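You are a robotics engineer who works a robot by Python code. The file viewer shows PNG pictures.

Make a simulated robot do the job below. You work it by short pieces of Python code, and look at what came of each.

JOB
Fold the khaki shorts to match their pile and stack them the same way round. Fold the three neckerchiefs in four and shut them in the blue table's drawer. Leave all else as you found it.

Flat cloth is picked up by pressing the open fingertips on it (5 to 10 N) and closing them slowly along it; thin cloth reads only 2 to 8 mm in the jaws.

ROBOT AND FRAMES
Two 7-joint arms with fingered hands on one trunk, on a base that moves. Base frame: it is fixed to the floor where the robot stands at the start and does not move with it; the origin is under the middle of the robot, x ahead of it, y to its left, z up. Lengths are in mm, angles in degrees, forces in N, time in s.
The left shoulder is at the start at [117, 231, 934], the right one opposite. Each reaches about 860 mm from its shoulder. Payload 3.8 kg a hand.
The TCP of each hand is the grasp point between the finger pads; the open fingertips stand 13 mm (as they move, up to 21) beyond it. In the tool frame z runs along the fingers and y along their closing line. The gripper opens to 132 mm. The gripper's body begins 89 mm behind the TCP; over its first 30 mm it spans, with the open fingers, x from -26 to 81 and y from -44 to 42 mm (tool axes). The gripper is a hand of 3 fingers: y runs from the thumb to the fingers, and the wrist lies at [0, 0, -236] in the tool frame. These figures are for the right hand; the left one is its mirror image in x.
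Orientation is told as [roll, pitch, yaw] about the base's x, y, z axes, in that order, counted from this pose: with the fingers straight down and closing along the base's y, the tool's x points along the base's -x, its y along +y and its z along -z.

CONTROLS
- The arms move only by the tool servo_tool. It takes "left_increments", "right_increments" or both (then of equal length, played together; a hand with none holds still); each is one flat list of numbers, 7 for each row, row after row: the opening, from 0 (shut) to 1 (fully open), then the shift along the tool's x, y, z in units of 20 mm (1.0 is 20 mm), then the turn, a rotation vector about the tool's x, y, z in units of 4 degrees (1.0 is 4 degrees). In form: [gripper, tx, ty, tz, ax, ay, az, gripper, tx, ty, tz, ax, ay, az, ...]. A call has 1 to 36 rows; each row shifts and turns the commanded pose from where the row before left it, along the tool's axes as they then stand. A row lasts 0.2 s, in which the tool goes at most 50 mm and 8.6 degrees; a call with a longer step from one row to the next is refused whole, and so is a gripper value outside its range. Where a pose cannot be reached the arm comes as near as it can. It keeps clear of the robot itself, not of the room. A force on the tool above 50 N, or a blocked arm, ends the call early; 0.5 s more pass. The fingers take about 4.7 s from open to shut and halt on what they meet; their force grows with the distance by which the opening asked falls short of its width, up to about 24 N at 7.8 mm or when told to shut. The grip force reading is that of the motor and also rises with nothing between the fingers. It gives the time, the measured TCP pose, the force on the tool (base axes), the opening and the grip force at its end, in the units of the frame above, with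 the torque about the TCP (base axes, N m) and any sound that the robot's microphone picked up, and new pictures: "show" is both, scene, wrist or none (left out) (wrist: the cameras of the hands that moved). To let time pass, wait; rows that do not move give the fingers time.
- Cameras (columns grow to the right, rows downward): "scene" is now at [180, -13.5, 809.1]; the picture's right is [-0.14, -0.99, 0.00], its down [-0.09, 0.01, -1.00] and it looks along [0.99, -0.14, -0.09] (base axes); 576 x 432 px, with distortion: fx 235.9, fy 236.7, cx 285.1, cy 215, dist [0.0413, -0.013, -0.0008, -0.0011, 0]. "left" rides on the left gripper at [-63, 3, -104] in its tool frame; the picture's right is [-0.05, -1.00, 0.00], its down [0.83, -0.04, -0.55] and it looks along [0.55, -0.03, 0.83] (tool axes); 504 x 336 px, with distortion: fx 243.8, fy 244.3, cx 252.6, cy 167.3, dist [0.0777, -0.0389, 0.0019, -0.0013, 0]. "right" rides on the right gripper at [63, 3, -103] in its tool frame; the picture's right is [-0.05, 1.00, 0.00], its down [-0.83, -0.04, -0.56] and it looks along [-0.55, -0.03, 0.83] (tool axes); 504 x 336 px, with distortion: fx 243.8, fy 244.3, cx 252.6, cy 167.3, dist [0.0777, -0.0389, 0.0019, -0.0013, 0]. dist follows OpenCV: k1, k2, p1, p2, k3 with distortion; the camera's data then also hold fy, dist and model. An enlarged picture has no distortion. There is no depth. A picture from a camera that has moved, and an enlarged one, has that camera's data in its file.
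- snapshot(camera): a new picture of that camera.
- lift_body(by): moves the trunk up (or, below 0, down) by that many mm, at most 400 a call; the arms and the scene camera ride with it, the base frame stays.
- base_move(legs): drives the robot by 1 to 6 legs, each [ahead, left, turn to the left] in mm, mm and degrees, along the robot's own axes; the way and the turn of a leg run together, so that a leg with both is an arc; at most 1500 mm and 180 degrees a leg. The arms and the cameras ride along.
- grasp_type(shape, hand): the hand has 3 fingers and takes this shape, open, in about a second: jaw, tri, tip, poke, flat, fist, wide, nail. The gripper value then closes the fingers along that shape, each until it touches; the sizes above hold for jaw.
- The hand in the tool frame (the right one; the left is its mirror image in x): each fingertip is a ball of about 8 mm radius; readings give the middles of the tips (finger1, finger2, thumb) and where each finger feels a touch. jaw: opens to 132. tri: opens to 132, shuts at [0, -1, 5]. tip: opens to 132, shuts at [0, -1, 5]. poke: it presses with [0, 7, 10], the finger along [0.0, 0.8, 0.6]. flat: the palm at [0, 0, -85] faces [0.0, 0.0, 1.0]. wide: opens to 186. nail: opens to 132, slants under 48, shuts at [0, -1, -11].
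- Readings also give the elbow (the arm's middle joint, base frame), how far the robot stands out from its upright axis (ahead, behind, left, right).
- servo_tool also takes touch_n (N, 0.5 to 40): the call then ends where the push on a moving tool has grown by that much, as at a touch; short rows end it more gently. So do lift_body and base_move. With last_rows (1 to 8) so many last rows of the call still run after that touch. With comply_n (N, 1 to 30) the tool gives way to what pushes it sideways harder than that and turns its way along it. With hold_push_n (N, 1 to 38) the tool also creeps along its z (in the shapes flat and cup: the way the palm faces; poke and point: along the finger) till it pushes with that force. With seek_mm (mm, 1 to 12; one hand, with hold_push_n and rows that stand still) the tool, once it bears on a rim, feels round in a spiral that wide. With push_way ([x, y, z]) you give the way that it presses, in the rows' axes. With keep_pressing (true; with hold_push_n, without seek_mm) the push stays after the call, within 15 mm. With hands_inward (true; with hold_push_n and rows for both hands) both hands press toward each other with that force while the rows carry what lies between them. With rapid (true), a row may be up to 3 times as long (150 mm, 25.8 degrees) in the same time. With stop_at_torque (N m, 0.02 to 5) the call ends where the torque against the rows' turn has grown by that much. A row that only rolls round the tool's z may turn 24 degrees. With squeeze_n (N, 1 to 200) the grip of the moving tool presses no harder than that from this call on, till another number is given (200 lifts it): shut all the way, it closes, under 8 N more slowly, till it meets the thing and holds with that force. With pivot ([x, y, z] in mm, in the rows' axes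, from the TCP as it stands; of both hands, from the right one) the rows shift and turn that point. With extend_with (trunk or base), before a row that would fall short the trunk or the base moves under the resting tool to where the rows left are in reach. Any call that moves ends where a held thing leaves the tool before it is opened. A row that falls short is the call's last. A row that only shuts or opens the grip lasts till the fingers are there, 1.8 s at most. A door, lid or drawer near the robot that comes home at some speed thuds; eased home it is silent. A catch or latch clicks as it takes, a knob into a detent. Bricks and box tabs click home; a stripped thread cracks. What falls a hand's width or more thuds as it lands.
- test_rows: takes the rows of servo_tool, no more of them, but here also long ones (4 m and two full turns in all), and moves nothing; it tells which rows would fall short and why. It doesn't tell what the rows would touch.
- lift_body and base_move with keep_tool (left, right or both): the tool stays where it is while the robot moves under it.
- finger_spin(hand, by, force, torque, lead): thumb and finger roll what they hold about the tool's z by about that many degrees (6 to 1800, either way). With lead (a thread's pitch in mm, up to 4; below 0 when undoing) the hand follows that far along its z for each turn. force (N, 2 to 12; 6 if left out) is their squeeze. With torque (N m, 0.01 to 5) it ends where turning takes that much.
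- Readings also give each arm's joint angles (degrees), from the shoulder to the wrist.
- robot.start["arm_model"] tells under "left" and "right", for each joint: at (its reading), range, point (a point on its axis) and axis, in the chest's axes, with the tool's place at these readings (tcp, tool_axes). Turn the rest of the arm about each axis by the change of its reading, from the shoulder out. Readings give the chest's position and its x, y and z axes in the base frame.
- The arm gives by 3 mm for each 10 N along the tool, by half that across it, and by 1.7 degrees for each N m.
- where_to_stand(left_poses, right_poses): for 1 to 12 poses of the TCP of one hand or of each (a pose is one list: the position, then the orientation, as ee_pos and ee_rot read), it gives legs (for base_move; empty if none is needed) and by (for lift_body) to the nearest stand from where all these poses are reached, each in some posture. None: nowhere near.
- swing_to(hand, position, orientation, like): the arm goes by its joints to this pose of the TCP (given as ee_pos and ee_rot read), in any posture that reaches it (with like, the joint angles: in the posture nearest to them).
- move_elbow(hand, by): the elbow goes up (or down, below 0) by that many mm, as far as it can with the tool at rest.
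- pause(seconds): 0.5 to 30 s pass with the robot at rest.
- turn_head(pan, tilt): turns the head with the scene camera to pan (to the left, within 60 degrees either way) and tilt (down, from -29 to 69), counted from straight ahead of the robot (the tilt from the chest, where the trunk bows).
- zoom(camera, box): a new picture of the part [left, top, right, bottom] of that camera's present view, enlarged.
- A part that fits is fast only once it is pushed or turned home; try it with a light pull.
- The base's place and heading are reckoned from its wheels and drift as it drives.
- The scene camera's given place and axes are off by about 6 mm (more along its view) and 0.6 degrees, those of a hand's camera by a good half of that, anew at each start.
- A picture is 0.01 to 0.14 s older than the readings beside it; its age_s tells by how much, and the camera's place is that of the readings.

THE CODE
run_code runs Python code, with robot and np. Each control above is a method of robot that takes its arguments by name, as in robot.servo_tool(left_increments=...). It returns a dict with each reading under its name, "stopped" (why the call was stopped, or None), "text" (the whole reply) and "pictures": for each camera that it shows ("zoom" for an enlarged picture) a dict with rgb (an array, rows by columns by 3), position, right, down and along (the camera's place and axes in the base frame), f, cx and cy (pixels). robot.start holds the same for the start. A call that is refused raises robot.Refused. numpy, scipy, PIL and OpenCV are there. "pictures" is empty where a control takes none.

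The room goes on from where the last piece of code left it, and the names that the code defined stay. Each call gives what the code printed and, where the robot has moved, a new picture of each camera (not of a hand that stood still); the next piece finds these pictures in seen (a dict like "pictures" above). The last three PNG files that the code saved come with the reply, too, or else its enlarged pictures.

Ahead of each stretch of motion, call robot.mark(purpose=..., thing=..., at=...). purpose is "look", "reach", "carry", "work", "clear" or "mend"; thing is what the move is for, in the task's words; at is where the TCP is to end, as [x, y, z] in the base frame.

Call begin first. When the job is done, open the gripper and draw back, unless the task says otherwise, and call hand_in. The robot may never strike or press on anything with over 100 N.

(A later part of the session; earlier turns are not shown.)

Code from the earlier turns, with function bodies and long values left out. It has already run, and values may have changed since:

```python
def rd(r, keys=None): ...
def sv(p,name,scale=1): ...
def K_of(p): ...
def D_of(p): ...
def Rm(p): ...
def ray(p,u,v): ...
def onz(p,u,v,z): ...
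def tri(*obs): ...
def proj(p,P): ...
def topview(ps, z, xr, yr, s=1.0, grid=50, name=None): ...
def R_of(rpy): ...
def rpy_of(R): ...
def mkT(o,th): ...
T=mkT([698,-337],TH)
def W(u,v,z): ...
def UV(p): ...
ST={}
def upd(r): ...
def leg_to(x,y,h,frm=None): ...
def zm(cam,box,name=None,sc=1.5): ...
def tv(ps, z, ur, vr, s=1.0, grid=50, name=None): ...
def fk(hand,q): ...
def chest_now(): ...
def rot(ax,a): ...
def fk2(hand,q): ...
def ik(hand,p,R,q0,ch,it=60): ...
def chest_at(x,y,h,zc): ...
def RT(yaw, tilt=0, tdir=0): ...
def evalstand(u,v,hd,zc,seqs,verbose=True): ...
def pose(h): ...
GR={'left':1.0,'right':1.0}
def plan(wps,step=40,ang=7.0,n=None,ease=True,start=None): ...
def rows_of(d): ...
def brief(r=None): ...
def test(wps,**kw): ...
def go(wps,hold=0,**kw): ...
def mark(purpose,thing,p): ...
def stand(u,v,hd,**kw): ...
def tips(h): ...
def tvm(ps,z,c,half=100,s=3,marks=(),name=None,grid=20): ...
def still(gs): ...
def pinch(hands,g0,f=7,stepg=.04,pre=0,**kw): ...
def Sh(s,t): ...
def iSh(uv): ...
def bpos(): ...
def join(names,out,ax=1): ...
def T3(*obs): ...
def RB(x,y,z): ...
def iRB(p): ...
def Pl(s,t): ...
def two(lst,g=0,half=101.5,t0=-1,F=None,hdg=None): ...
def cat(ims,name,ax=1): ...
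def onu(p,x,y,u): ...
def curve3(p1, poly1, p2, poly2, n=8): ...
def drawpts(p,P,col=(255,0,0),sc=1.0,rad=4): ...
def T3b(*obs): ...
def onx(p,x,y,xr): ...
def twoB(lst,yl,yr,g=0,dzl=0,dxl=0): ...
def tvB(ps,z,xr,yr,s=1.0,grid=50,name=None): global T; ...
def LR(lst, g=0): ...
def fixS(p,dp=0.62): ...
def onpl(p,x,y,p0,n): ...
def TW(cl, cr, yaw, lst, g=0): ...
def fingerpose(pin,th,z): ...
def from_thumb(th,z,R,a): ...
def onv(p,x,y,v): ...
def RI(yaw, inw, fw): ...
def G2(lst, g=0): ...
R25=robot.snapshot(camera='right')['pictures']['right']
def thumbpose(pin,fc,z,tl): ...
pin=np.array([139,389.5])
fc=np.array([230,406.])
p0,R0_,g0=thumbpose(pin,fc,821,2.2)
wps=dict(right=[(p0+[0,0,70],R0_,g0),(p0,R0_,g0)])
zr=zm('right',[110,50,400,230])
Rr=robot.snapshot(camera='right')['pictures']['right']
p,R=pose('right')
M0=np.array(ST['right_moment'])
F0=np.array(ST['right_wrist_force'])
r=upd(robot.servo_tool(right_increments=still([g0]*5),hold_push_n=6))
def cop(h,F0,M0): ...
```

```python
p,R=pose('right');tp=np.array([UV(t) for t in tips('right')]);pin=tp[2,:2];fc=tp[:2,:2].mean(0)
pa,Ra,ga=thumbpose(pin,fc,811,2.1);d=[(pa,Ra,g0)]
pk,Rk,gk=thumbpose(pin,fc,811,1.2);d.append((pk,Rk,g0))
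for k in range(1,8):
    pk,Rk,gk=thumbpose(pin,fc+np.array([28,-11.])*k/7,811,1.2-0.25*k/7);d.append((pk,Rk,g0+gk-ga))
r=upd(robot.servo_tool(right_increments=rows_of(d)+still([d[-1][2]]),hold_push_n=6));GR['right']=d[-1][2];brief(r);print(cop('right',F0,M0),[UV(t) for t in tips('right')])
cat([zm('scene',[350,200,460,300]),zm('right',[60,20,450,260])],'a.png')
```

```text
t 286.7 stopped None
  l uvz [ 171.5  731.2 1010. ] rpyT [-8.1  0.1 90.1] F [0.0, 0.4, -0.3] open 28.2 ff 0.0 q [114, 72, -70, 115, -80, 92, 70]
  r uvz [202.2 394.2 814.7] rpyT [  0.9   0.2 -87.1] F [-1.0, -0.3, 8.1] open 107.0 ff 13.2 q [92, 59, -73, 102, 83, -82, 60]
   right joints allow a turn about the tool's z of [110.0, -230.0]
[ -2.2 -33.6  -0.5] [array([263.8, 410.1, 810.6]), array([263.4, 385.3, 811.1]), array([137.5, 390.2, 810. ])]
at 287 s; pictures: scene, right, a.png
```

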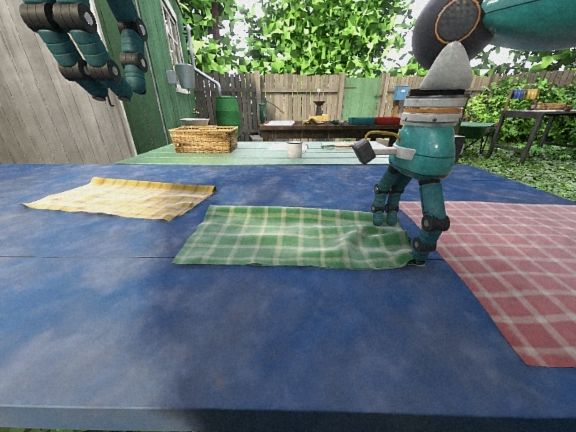

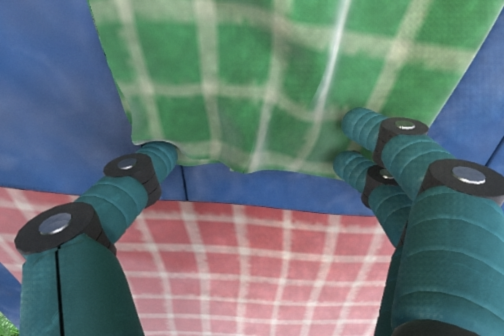

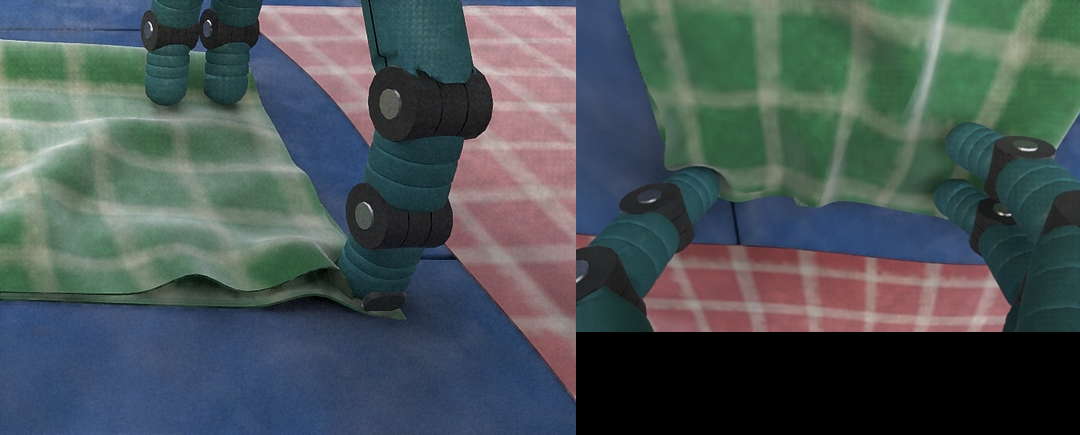

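```python
p,R=pose('right')
mark('clear','green neckerchief',RB(490,-165,1000))
wps=dict(right=[(p+[0,0,40],R,GR['right']),(RB(490,-165,1000),RT(-90,5,0),.3)])
r=go(wps,step=35)
if r['stopped']: r=go(dict(right=wps['right'][1:]),step=35)
L25=robot.snapshot(camera='left')['pictures']['left'];tv([L25],806,(100,400),(360,780),s=2,name='t.png');_=zm('scene',[130,180,470,300],'a.png',2.0)
mark('reach','red neckerchief',W(180,190,900))
r=stand(-340,190,-4);brief()
```

```text
t 288.3 stopped stopped in row 3 (right hand): the held thing left the tool; the commanded pose is now the measured one
  l uvz [ 171.7  731.3 1010.1] rpyT [-8.1  0.1 90.1] F [-0.4, 0.0, -0.5] open 28.2 ff 0.2 q [114, 72, -70, 114, -80, 92, 70]
  r uvz [201.6 393.9 867.5] rpyT [  1.1   0.2 -87.7] F [-0.5, 0.5, 0.1] open 60.5 ff 0.1 q [96, 61, -70, 104, 88, -87, 62]
   right joints allow a turn about the tool's z of [110.0, -230.0]
   stopped in row 3 (right hand) the held thing left the tool; the commanded pose is now the measured one
t 290.1 stopped None
  l uvz [ 171.8  731.2 1009.7] rpyT [-8.   0.1 90.1] F [-0.1, 0.2, -0.6] open 28.2 ff 0.0 q [114, 72, -70, 114, -80, 92, 70]
  r uvz [ 191.9  395.3 1000.1] rpyT [  5.1   0.  -90.1] F [0.1, 0.3, -0.5] open 38.4 ff 0.1 q [108, 66, -63, 107, 97, -97, 67]
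   right joints allow a turn about the tool's z of [100.0, -240.0]
base [-341.9  183.2] -4.2 None
  l uvz [ 138.7  320.3 1010. ] rpyT [-8.   0.1 85.9] F [-0.1, -0.1, -0.7] open 28.2 ff 0.1 q [114, 72, -70, 114, -80, 92, 70]
  r uvz [134.4 -15.9 999.8] rpyT [  5.1   0.  -94.3] F [0.0, -0.2, -0.4] open 38.4 ff 0.0 q [108, 65, -63, 107, 97, -97, 67]
at 294 s; pictures: scene, right, left, t.png, a.png
```

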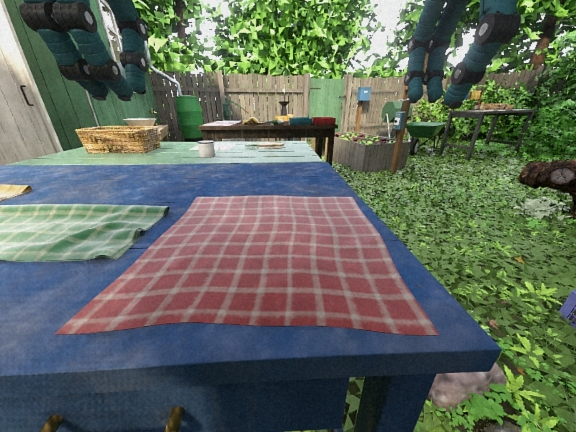

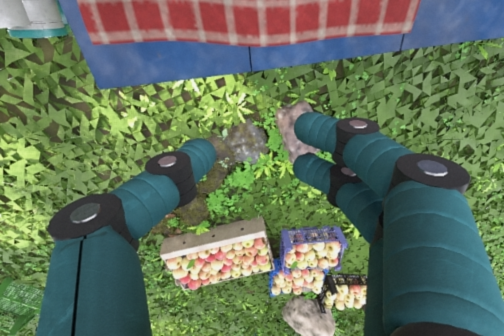

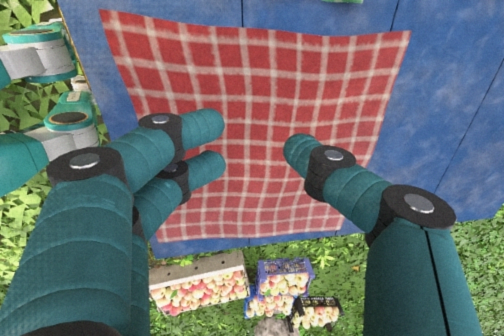

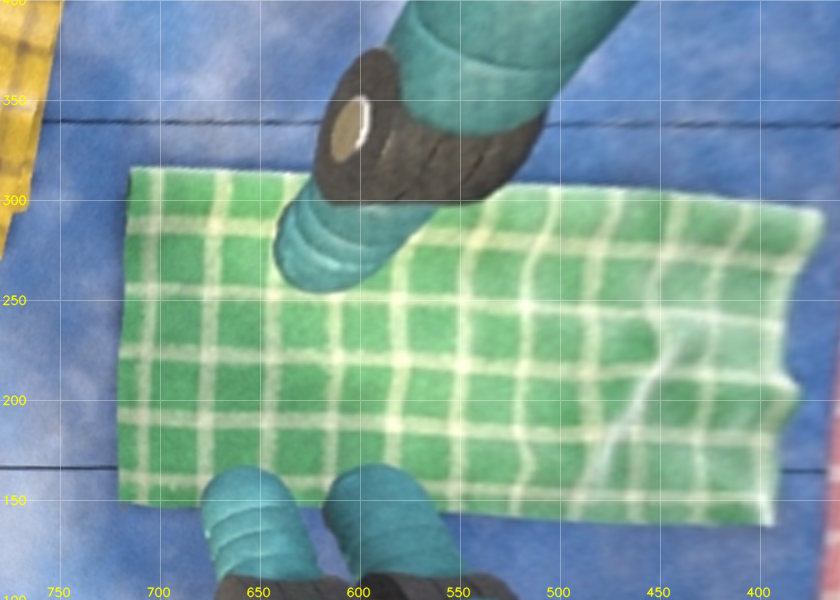

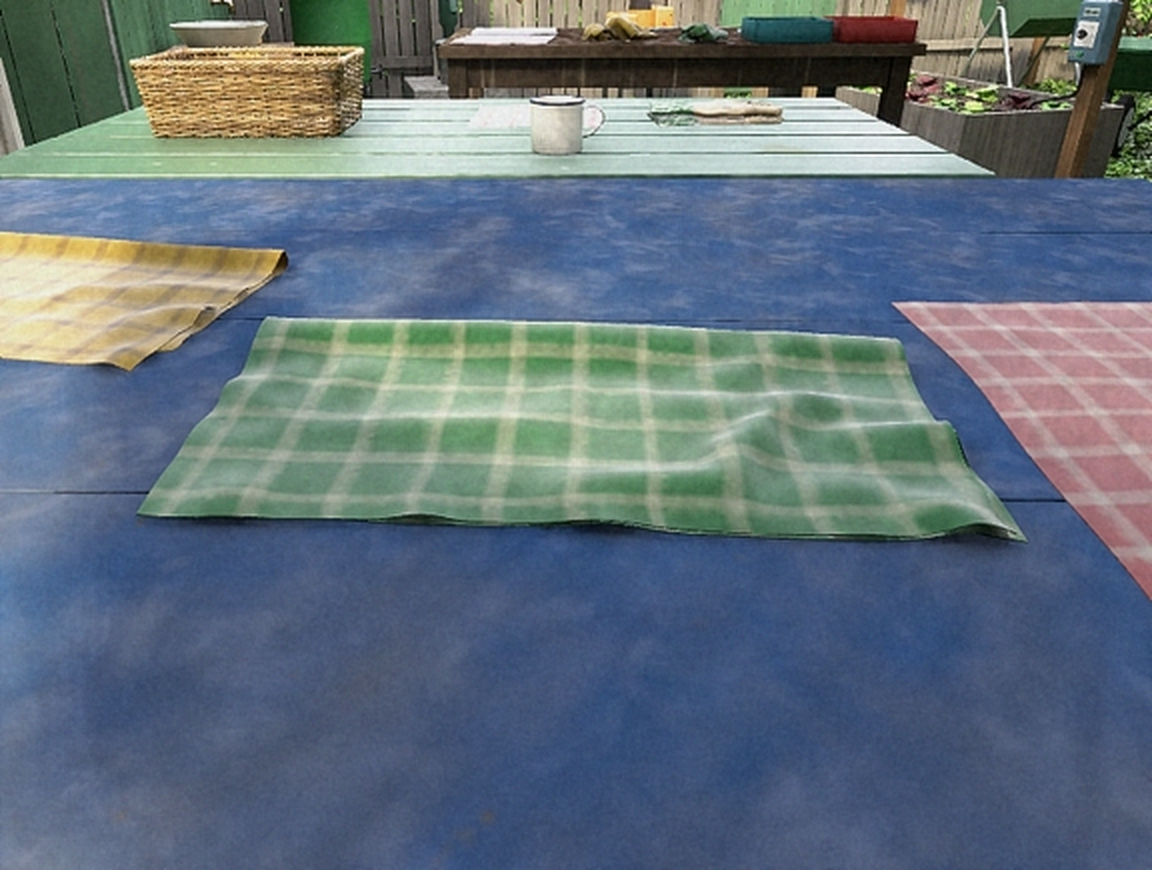

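```python
S26,R26,L26=fixS(seen['scene']),seen['right'],seen['left']
print('corner',UV(onz(R26,98,88,803)),UV(onz(S26,501,350,803)),'side far',UV(onz(R26,504,39,803)),'edge left',UV(onz(L26,57,0,803)),UV(onz(S26,0,376,803)))
for n,q in dict(NL=(99,9),FL=(410,31),NR=(158,242),FR=(343,229)).items(): print('left cam',n,UV(onz(L26,*q,804)))
for n,q in dict(NR=(92,44),FR=(410,32)).items(): print('right cam',n,UV(onz(R26,*q,804)))
for n,q in dict(NL=(56,334),FL=(196,197),NR=(439,335),FR=(352,197)).items(): print('scene',n,UV(onz(S26,*q,804)))
tv([L26],804,(-40,400),(-50,420),s=1.4,name='_a.png');tv([S26],804,(-40,400),(-50,420),s=1.4,name='_b.png');join(['_a.png','_b.png'],'t.png')
```

```text
corner [-25.5 -13.7 803. ] [-26.1 -13.1 803. ] side far [446.8 -28.8 803. ] edge left [-16.1 382.9 803. ] [-16.4 366.5 803. ]
left cam NL [ 18.8 375.1 804. ]
left cam FL [358.  345.7 804. ]
left cam NR [ -4.9  31.5 804. ]
left cam FR [344.1   3.5 804. ]
right cam NR [-10.2  29.2 804. ]
right cam FR [329.6  -5.7 804. ]
scene NL [ 17.  352.9 804. ]
scene FL [355.2 325.3 804. ]
scene NR [-10.6  27.8 804. ]
scene FR [329.2 -13.4 804. ]
at 294 s; pictures: t.png
```

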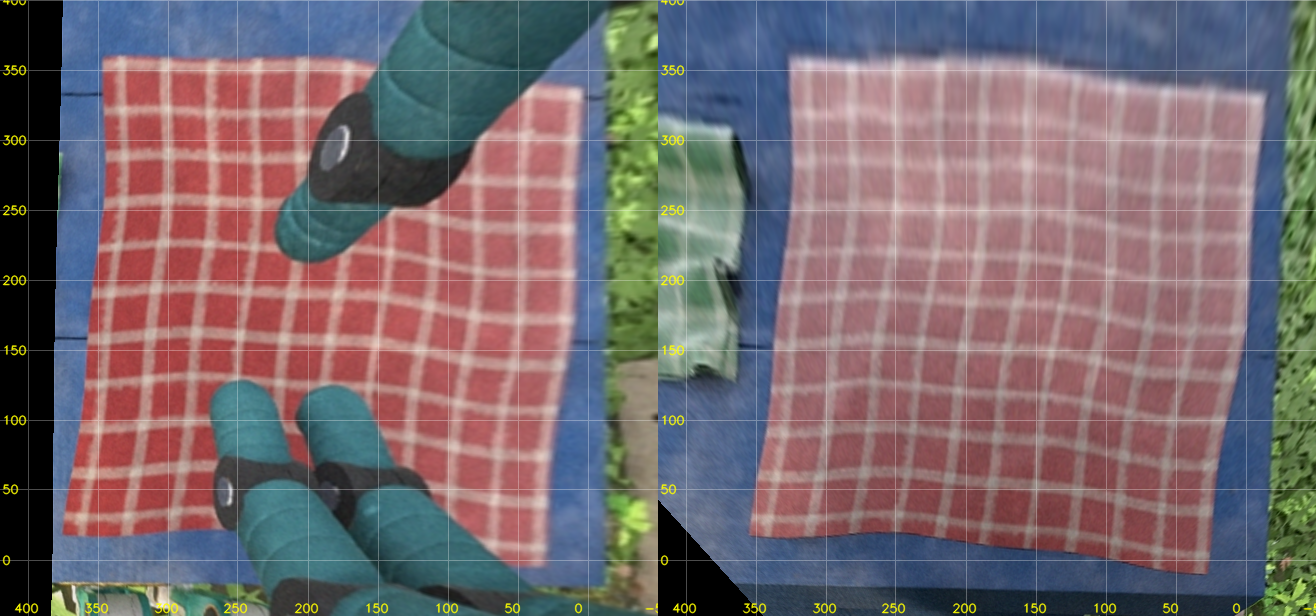

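```python
gl=np.array([189.,326.]);gr=np.array([161.,35.]);yw=84.5
wps=dict(left=[(W(180,325,880),RT(yw),.25),(W(*gl,821),RT(yw),.25)],right=[(W(156,26,880),RT(yw-180),.25),(W(*gr,820),RT(yw-180),.25)])
r=test(wps,step=30)
if 'every row' in r['text']:
    mark('reach','red neckerchief',W(*gl,816)); r=go(wps,step=30)
    r=upd(robot.servo_tool(left_increments=still([.25]*5),right_increments=still([.25]*5),hold_push_n=7));brief(r)
    Lq=robot.snapshot(camera='left')['pictures']['left'];Rq_=robot.snapshot(camera='right')['pictures']['right']
    sv(np.hstack([tvm(Lq,804,gl,half=60,s=4,marks=[UV(t) for t in tips('left')]),tvm(Rq_,804,gr,half=60,s=4,marks=[UV(t) for t in tips('right')])]),'t.png')
```

```text
8 rows: every row is in reach
left fingertips at the last pose, as now bent (base frame): [[947.0, -51.0, 815.0], [940.0, -74.0, 815.0], [986.0, -78.0, 816.0]]
right fingertips at the last pose, as now bent (base frame): [[892.0, -342.0, 815.0], [885.0, -365.0, 815.0], [836.0, -335.0, 816.0]]
t 296.1 stopped None
  l uvz [189.9 326.  820.4] rpyT [-0.1  0.  84.5] F [-0.1, 0.0, -0.6] open 31.7 ff 0.0 q [97, 60, -80, 97, -92, 78, 58]
  r uvz [160.8  35.4 819.6] rpyT [ -0.1   0.  -95.5] F [-0.1, -0.1, -0.2] open 33.0 ff 0.1 q [95, 50, -73, 95, 84, -85, 67]
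   left joints allow a turn about the tool's z of [230.0, -110.0]
   right joints allow a turn about the tool's z of [100.0, -240.0]
t 297.6 stopped None
  l uvz [189.5 325.6 816.8] rpyT [-0.3  0.  84.6] F [-0.6, 1.4, 8.3] open 33.1 ff 0.0 q [97, 60, -80, 97, -92, 78, 58]
  r uvz [160.6  35.3 815.6] rpyT [  0.1   0.1 -95.5] F [-0.5, -1.5, 9.6] open 33.0 ff 0.1 q [94, 49, -73, 95, 83, -84, 67]
   left_mean force [-0.43, 1.1, 5.29]
   right_mean force [-0.42, -0.64, 5.86]
   left joints allow a turn about the tool's z of [230.0, -110.0]
   right joints allow a turn about the tool's z of [100.0, -240.0]
at 298 s; pictures: scene, right, left, t.png
```

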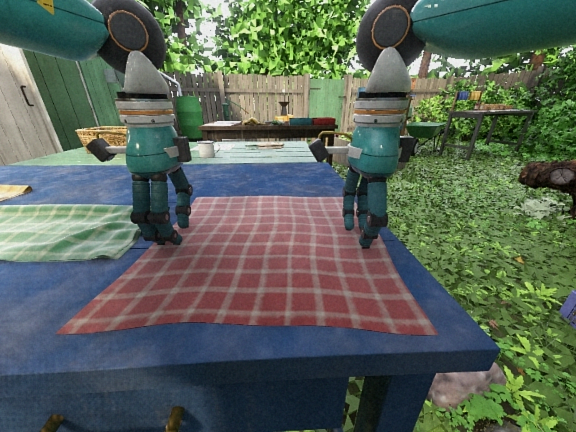

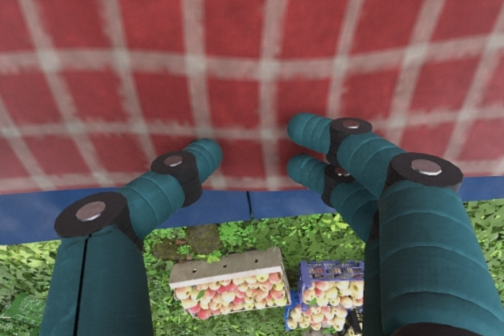

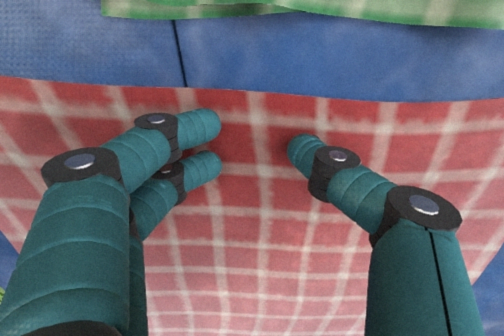

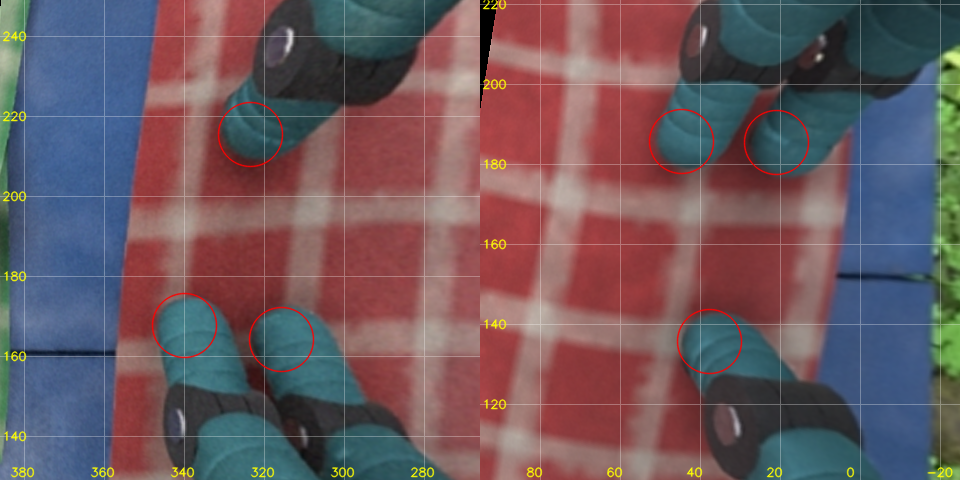

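```python
mark('work','red neckerchief',W(*gl,1005))
r=pinch(['left','right'],.25,f=7,stepg=.042)
def TW2(cl,cr,yaw,lst,g=0,roff=0):
    a=np.radians(yaw-90);d=np.array([np.cos(a),np.sin(a)])
    return dict(left=[(W(*(np.array(cl)+s*d),z),RT(yaw,tl,yaw-90),g) for s,z,tl in lst],right=[(W(*(np.array(cr)+s*d),z),RT(yaw+roff,tl,yaw-90),g) for s,z,tl in lst])
cl=np.array([189.3,324.]);cr=np.array([161,37.])
if not r['stopped']:
    r=go(TW2(cl,cr,yw,[(0,850,0),(10,930,4),(35,1000,8)],roff=-180),step=22)
    _=zm('scene',[150,60,420,240],'a.png',2.0)
```

```text
t 301.7 stopped None
  l uvz [189.3 324.9 814.4] rpyT [-0.3  0.1 84.5] F [-2.6, -0.2, 6.8] open 7.5 ff 23.7 q [97, 60, -80, 97, -92, 78, 58]
  r uvz [161.2  35.4 813.2] rpyT [  0.2   0.2 -95.5] F [0.3, 1.4, 5.9] open 4.3 ff 23.6 q [94, 49, -73, 95, 83, -84, 67]
   left_mean force [-1.05, 0.46, 6.6]
   right_mean force [-0.19, 0.13, 6.46]
   left joints allow a turn about the tool's z of [230.0, -110.0]
   right joints allow a turn about the tool's z of [100.0, -240.0]
t 304.8 stopped None
  l uvz [225.  321.3 995.3] rpyT [-7.9 -0.1 84.4] F [-0.3, -0.2, -0.9] open 5.8 ff 23.8 q [112, 64, -71, 95, -85, 92, 55]
  r uvz [195.8  33.6 996.6] rpyT [  7.8  -0.2 -95.4] F [0.7, 0.3, -0.7] open 3.5 ff 23.7 q [110, 53, -65, 93, 90, -97, 65]
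   left joints allow a turn about the tool's z of [220.0, -110.0]
   right joints allow a turn about the tool's z of [100.0, -230.0]
at 305 s; pictures: scene, right, left, a.png
```

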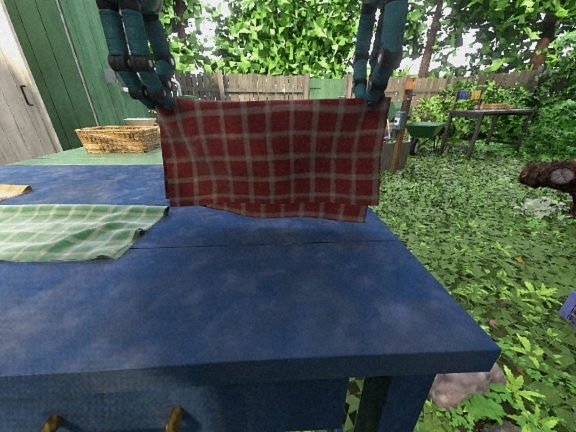

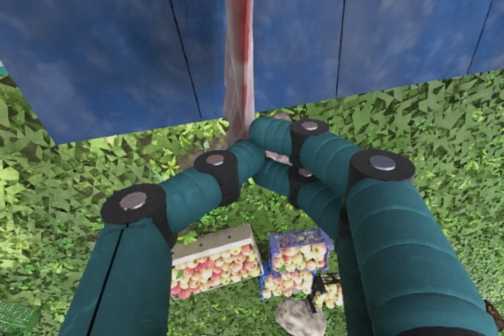

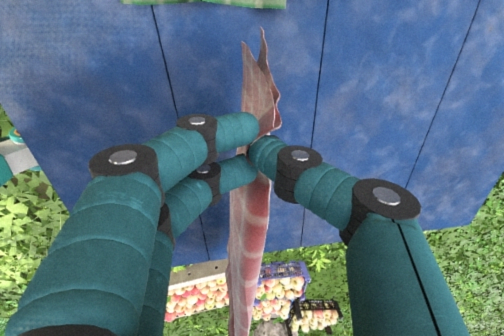

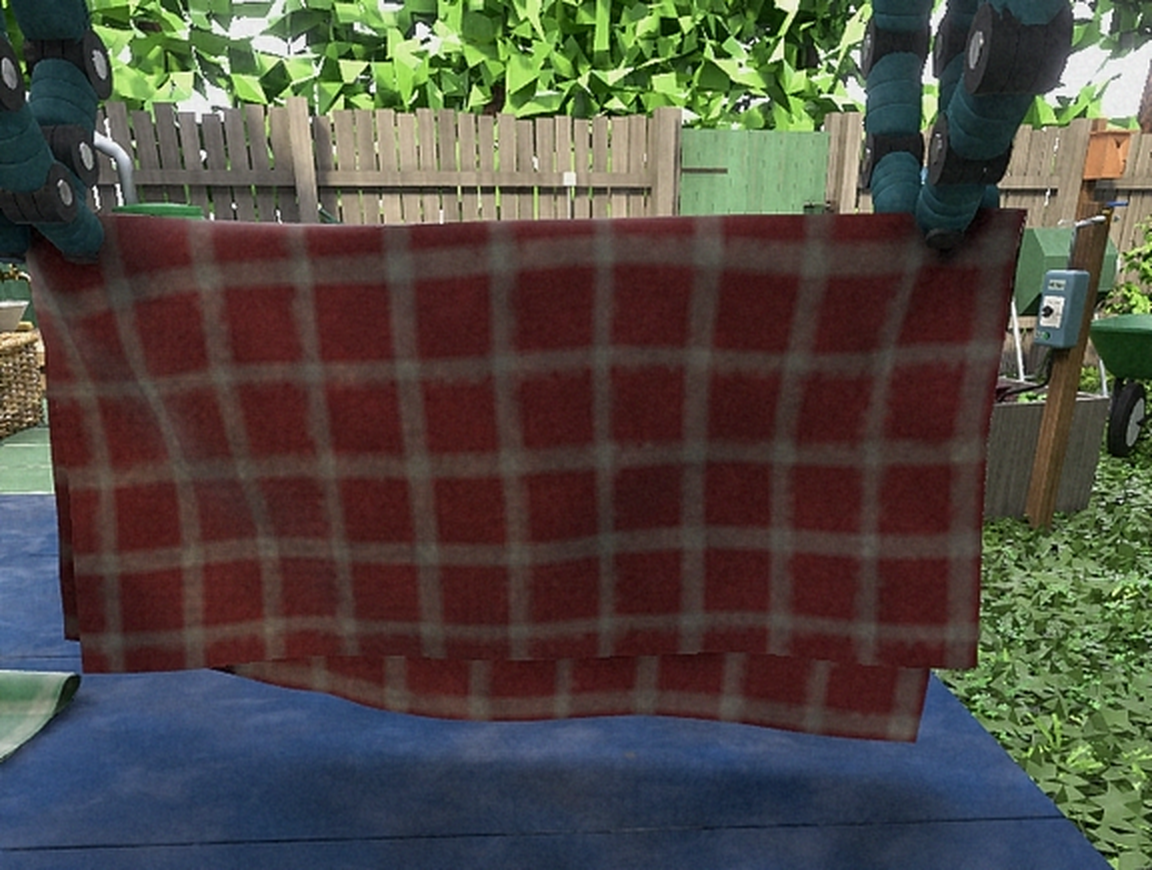

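```python
wps=TW2(cl,cr,yw,[(15,975,9),(-60,893,12),(-128,826,15)],roff=-180)
r=test(wps,step=20)
if 'every row' in r['text']:
    mark('work','red neckerchief',wps['left'][-1][0]); r=go(wps,step=20)
    r=upd(robot.servo_tool(left_increments=still([.2]),right_increments=still([.2])));GR.update(left=.2,right=.2)
    w2=TW2(cl,cr,yw,[(-138,852,15),(-120,910,8),(-60,960,0)],g=.25,roff=-180)
    w2['left'][-1]=(W(125,335,975),RT(yw),.25)
    mark('clear','red neckerchief',w2['left'][-1][0]); r=go(w2,step=28)
    Lq=robot.snapshot(camera='left')['pictures']['left'];Rq_=robot.snapshot(camera='right')['pictures']['right']
    tv([Lq],805,(-20,300),(-40,400),s=1.7,name='_a.png');tv([Rq_],805,(-20,300),(-40,400),s=1.7,name='_b.png');join(['_a.png','_b.png'],'t.png')
    _=zm('scene',[60,200,460,350],'a.png',2.0)
```

```text
13 rows: every row is in reach
left fingertips at the last pose, as now bent (base frame): [[843.0, -15.0, 822.0], [835.0, -38.0, 823.0], [849.0, -30.0, 827.0]]
right fingertips at the last pose, as now bent (base frame): [[754.0, -289.0, 824.0], [745.0, -311.0, 824.0], [740.0, -296.0, 824.0]]
t 308.2 stopped None
  l uvz [ 60.8 336.2 826.5] rpyT [-14.6  -0.1  84.6] F [-0.1, 0.5, -0.5] open 5.8 ff 23.9 q [93, 73, -82, 139, -116, 77, 91]
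  r uvz [ 33.7  50.2 826. ] rpyT [ 14.9   0.1 -95.5] F [0.9, 0.5, -0.1] open 3.5 ff 23.8 q [92, 56, -77, 135, 63, -88, 102]
   left joints allow a turn about the tool's z of [290.0, -100.0]
   right joints allow a turn about the tool's z of [80.0, -310.0]
t 311.4 stopped None
  l uvz [124.8 335.1 975.2] rpyT [-0.3  0.4 84.5] F [-0.3, -0.3, -0.9] open 31.7 ff 0.0 q [110, 72, -72, 113, -77, 91, 65]
  r uvz [101.6  42.7 959.9] rpyT [  0.1   0.2 -95.7] F [-0.4, 0.0, 0.0] open 32.8 ff 0.0 q [106, 57, -64, 110, 98, -96, 78]
   left joints allow a turn about the tool's z of [240.0, -110.0]
   right joints allow a turn about the tool's z of [90.0, -250.0]
at 311 s; pictures: scene, right, left, t.png, a.png
```

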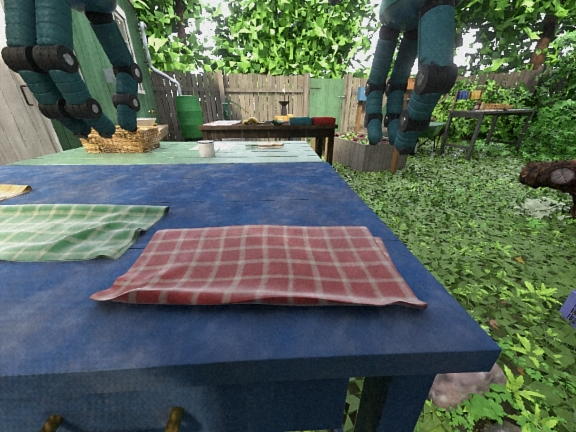

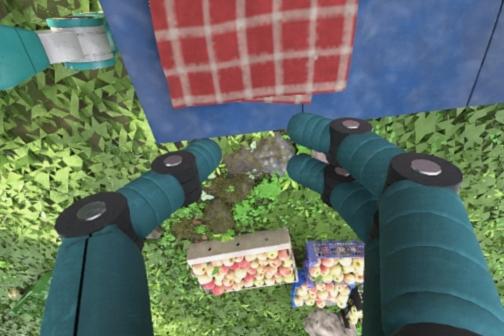

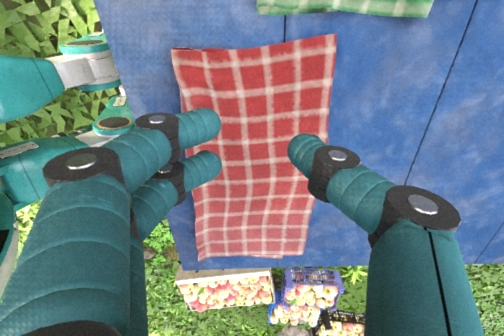

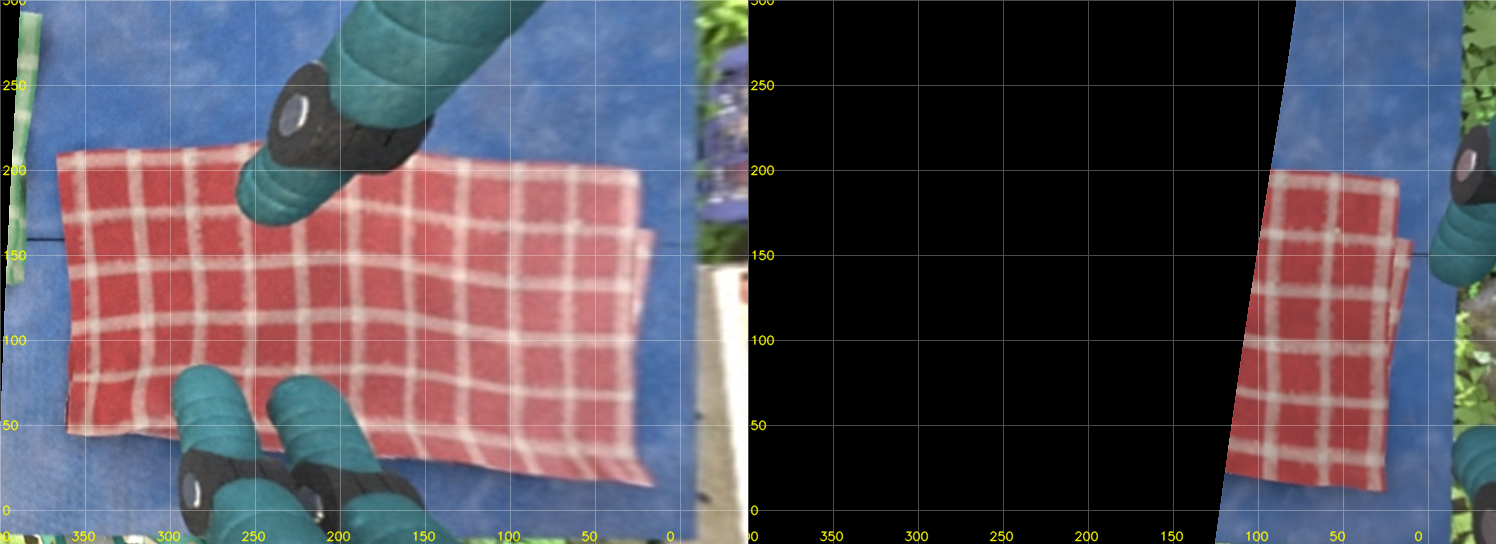

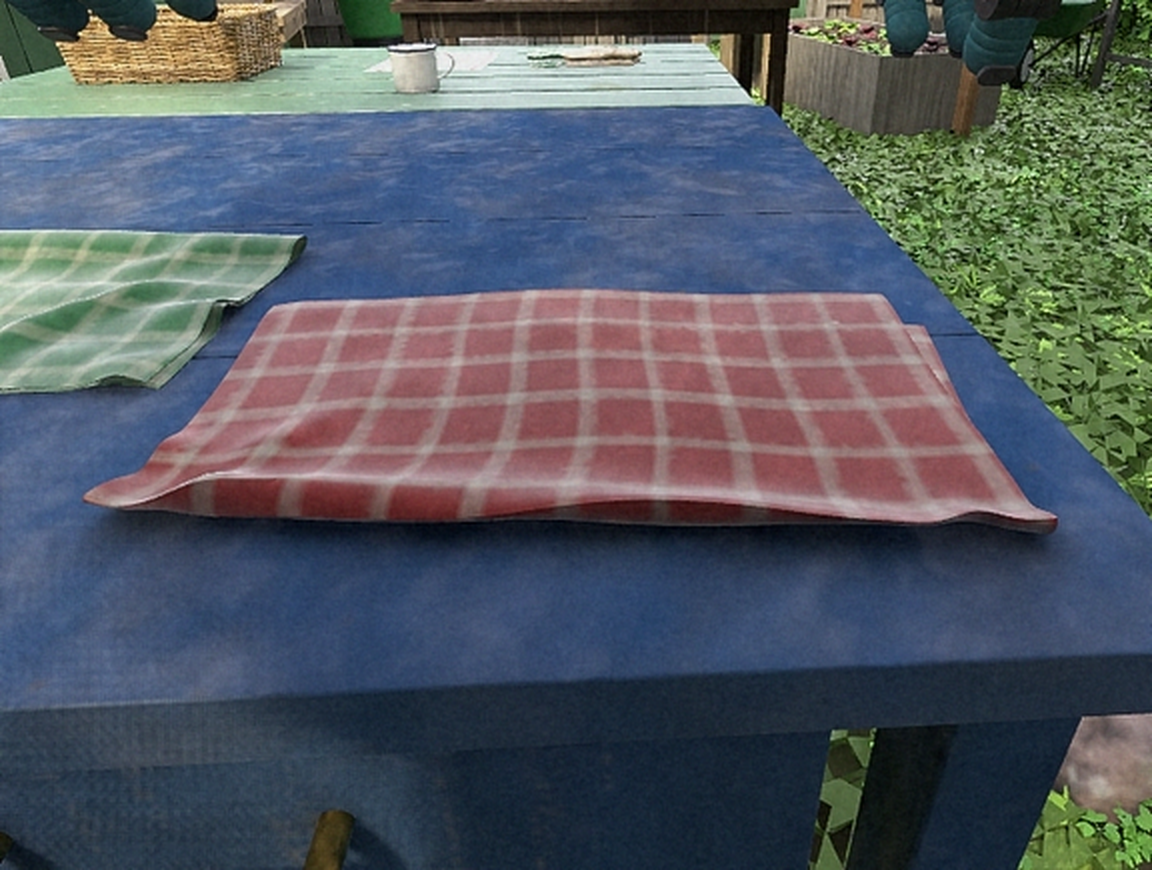

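```python
import inspect
print(ST.keys())
print(GR)
ps=robot.snapshot(camera='scene')['pictures']['scene']
pr=robot.snapshot(camera='right')['pictures']['right']
pl=robot.snapshot(camera='left')['pictures']['left']
from PIL import Image
Image.fromarray(ps['rgb']).resize((1152,864),Image.LANCZOS).save('s.png')
Image.fromarray(pr['rgb']).resize((1008,672),Image.LANCZOS).save('r.png')
Image.fromarray(pl['rgb']).resize((1008,672),Image.LANCZOS).save('l.png')
```

```text
dict_keys(['stopped', 'time_s', 'left_ee_pos', 'left_ee_rot', 'left_wrist_force', 'left_moment', 'left_opening', 'left_finger_force', 'left_shape', 'left_fingertips', 'left_joint angles', 'left_elbow', 'right_ee_pos', 'right_ee_rot', 'right_wrist_force', 'right_moment', 'right_opening', 'right_finger_force', 'right_shape', 'right_fingertips', 'right_joint angles', 'right_elbow', 'trunk travel left (down, up)', 'robot x, y, heading', 'stands out', 'chest position', 'chest axes', 'head pan, tilt', 'arm_model', "left joints allow a turn about the tool's z of", "right joints allow a turn about the tool's z of", 'left_mean force', 'left_touch', 'right_mean force', 'right_touch', 'stopped in row 3 (right hand)', 'stopped in row 7 (right hand)'])
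{'left': 0.25, 'right': 0.25}
at 311 s; pictures: s.png, r.png, l.png
```

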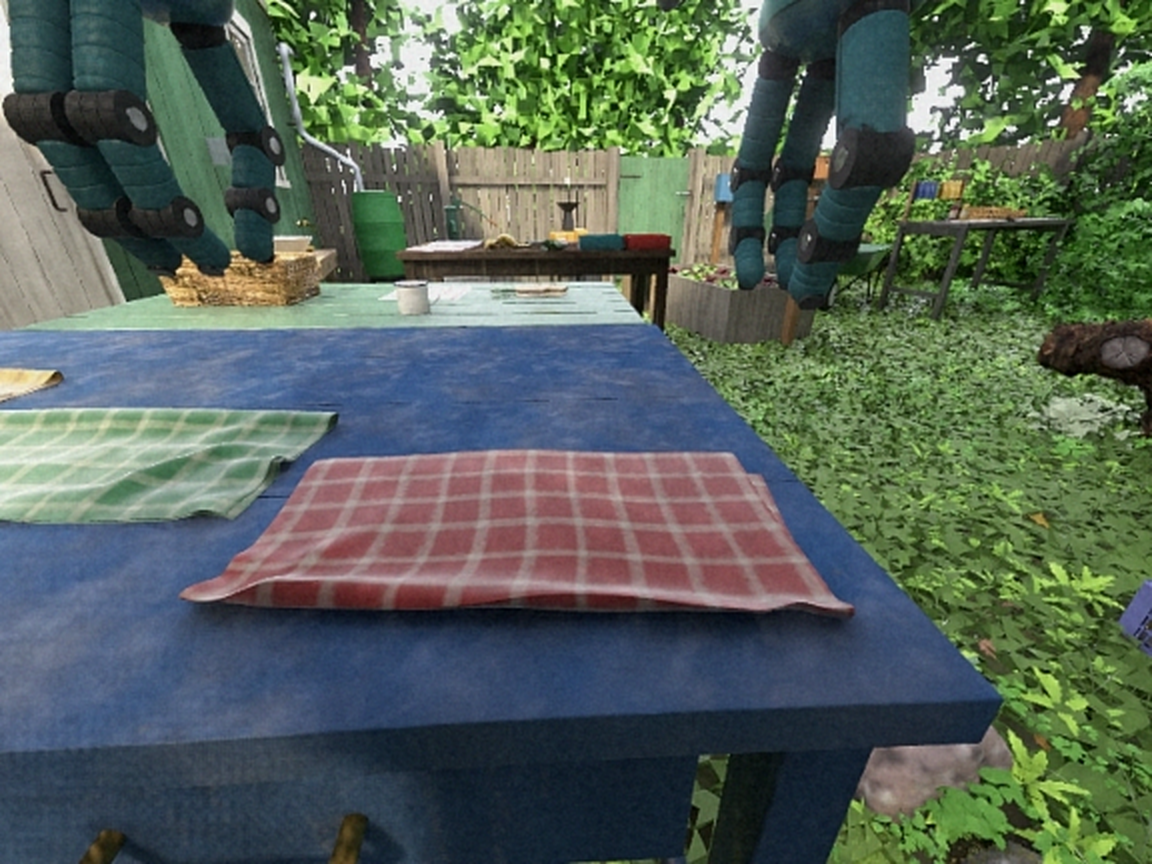

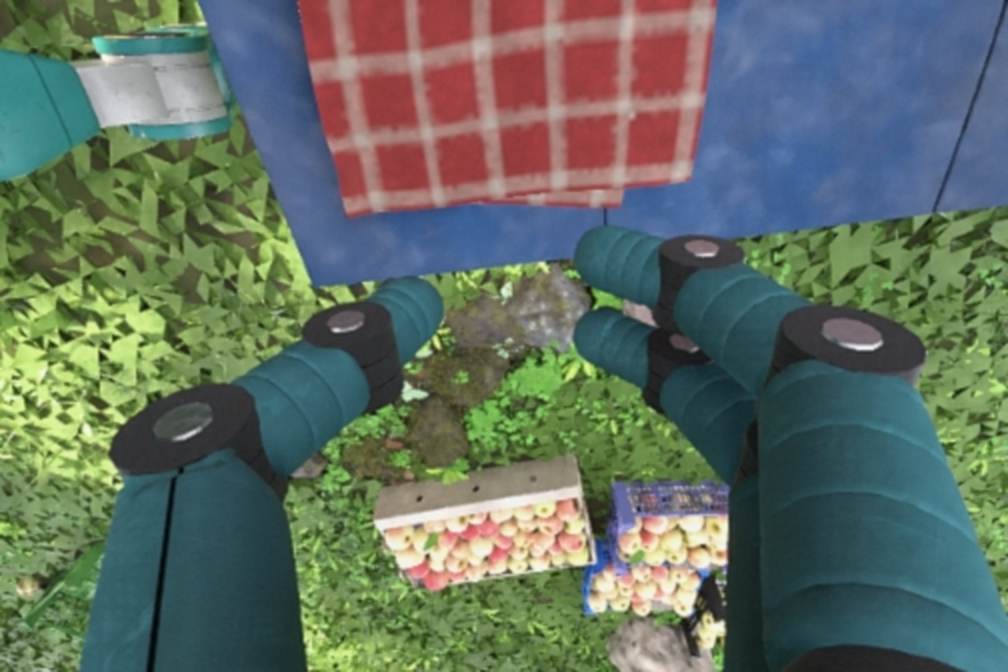

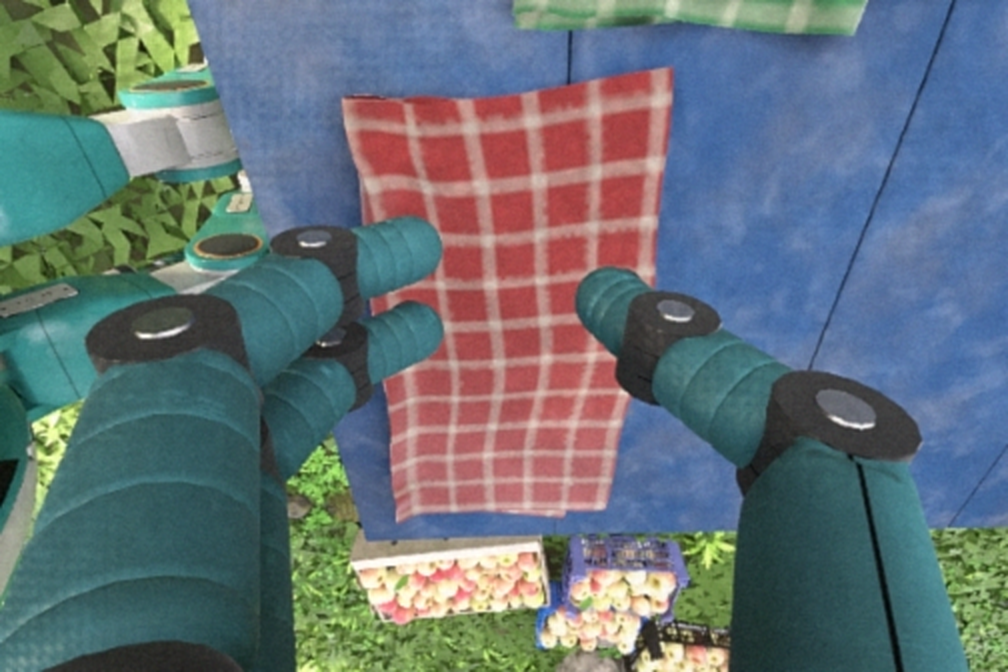

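```python
print(ST['right_fingertips'], ST['stands out'], ST['chest position'])
def pinpose(pin,th,zp,zt,side,tipz=(5,4)):
    # right hand: outer finger (tool x=-12) at pin, thumb at th, rolled sideways by `side` so the inner finger is clear
    P=W(*pin,zp);Th=W(*th,zt);d=P-Th;L=np.linalg.norm(d)
    y=np.sqrt(L*L-144-(tipz[0]-tipz[1])**2);a=y/2
    dl=np.array([-12,y,tipz[0]-tipz[1]]);dl/=np.linalg.norm(dl);e=d/L
    zl=np.array([0,0,1.]);zl-=dl*(dl@zl);zl/=np.linalg.norm(zl)
    zw=np.array([0,0,-1.]);zw-=e*(e@zw);zw/=np.linalg.norm(zw)
    R=np.c_[e,zw,np.cross(e,zw)]@np.c_[dl,zl,np.cross(dl,zl)].T
    best=None
    for s in(1,-1):
        R2=rot(e,np.radians(s*side))@R
        if best is None or R2[2,0]>best[2,0]: best=R2
    R=best;p=Th-R@np.array([0,-a,tipz[1]])
    return p,R,(y-16.5)/132
pin=(148,13.5);th=(60,37)
p,R,g=pinpose(pin,th,811.5,813,22)
a=(g*132+16.5)/2
print(UV(p),rpy_of(rot([0,0,1],-np.radians(T['th']))@R).round(1),g,[UV(p+R@np.array(t)) for t in([12,a,5],[-12,a,5],[0,-a,4])])
pz=zm('right',(150,20,370,160))
tvm(pz,805,(105,40),half=110,s=4,marks=[pin,th],name='a.png')
test({'right':[(p+[0,0,25],R,g)]})
```

```text
[[12.1, 23.8, 5.2], [-12.7, 24.4, 4.3], [0.3, -25.7, 4.3]] [520.0, 280.0, 510.0, 450.0] [440.8, -79.7, 1117.1]
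[104.3  29.1 818.7] [  2.7  21.8 -97.2] 0.5590661594905464 [array([150.8,  35.6, 820.4]), array([148. ,  13.5, 811.5]), array([ 60.,  37., 813.])]
5 rows: every row is in reach
right fingertips at the last pose, as now bent (base frame): [[833.0, -333.0, 845.0], [825.0, -354.0, 836.0], [783.0, -325.0, 839.0]]
at 311 s; pictures: scene, a.png
```

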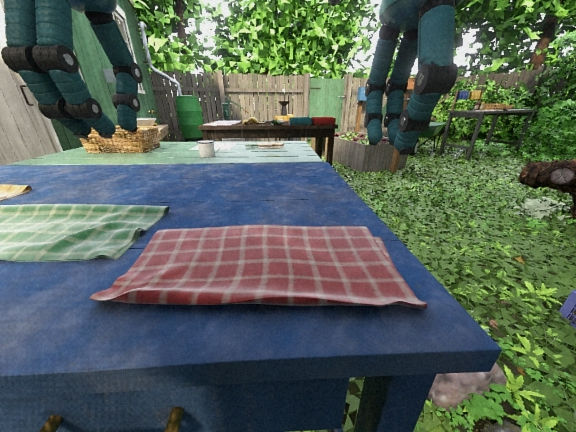

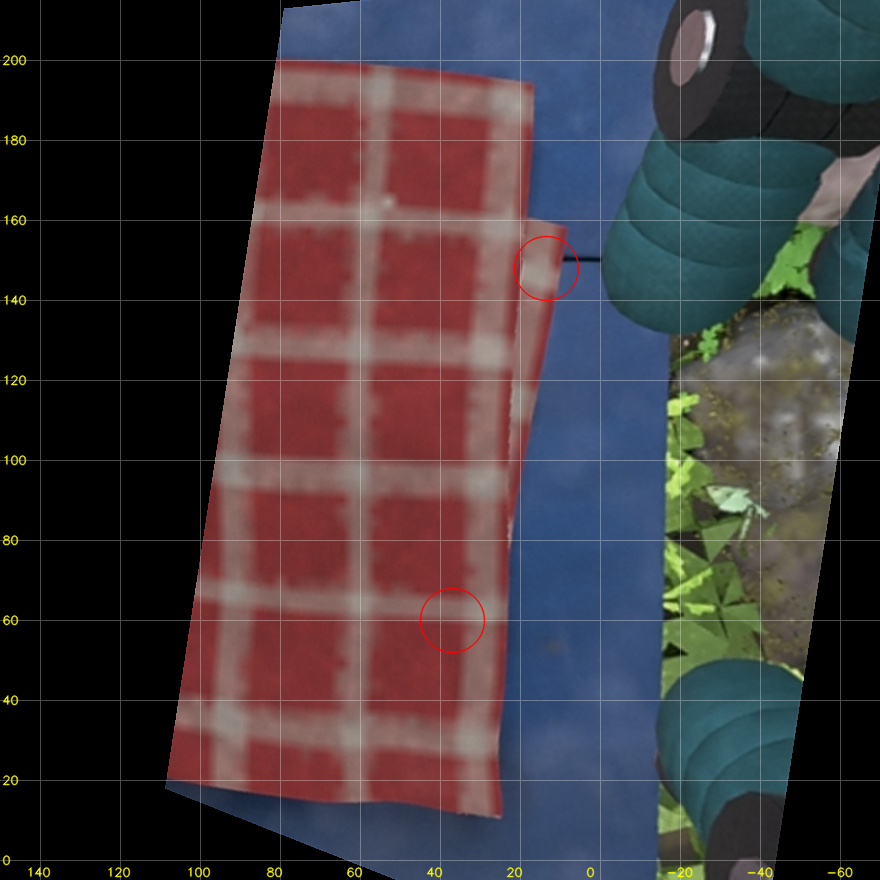

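```python
brief()
pin=(150,12.5);th=(60,37)
p,R,g=pinpose(pin,th,811.5,813,22)
mark('reach','red neckerchief',p)
r=go({'right':[(p+[0,0,14],R,g)]},n=7,hold=2,show='wrist')
print([UV(t) for t in tips('right')],ST['right_fingertips'])
pr=robot.snapshot(camera='right')['pictures']['right']
pz=zm('right',(90,60,420,280),'a.png')
tvm(pz,805,(105,40),half=110,s=4,marks=[UV(t)[:2] for t in tips('right')],name='b.png')
```

```text
l uvz [124.8 335.1 975.2] rpyT [-0.3  0.4 84.5] F [-0.3, -0.3, -0.9] open 31.7 ff 0.0 q [110, 72, -72, 113, -77, 91, 65]
  r uvz [101.6  42.7 959.9] rpyT [  0.1   0.2 -95.7] F [-0.4, 0.0, 0.0] open 32.8 ff 0.0 q [106, 57, -64, 110, 98, -96, 78]
t 313.3 stopped None
  l uvz [124.7 335.4 975. ] rpyT [-0.4  0.4 84.5] F [-0.4, -0.1, -0.6] open 31.7 ff 0.1 q [110, 72, -72, 113, -77, 91, 65]
  r uvz [105.2  27.1 832.9] rpyT [  2.8  21.5 -97.5] F [-0.5, 0.6, 0.0] open 75.2 ff 0.1 q [80, 68, -61, 116, 86, -66, 68]
   left_mean force [-0.38, -0.17, -0.63]
   right_mean force [-0.17, 0.64, -0.01]
   right joints allow a turn about the tool's z of [100.0, -240.0]
[array([152.3,  33.8, 834. ]), array([149.4,  11.2, 826.1]), array([ 59.4,  35.5, 827.1])] [[12.3, 45.6, 5.9], [-11.8, 45.7, 4.9], [0.1, -46.7, 4.0]]
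at 313 s; pictures: scene, right, a.png, b.png
```

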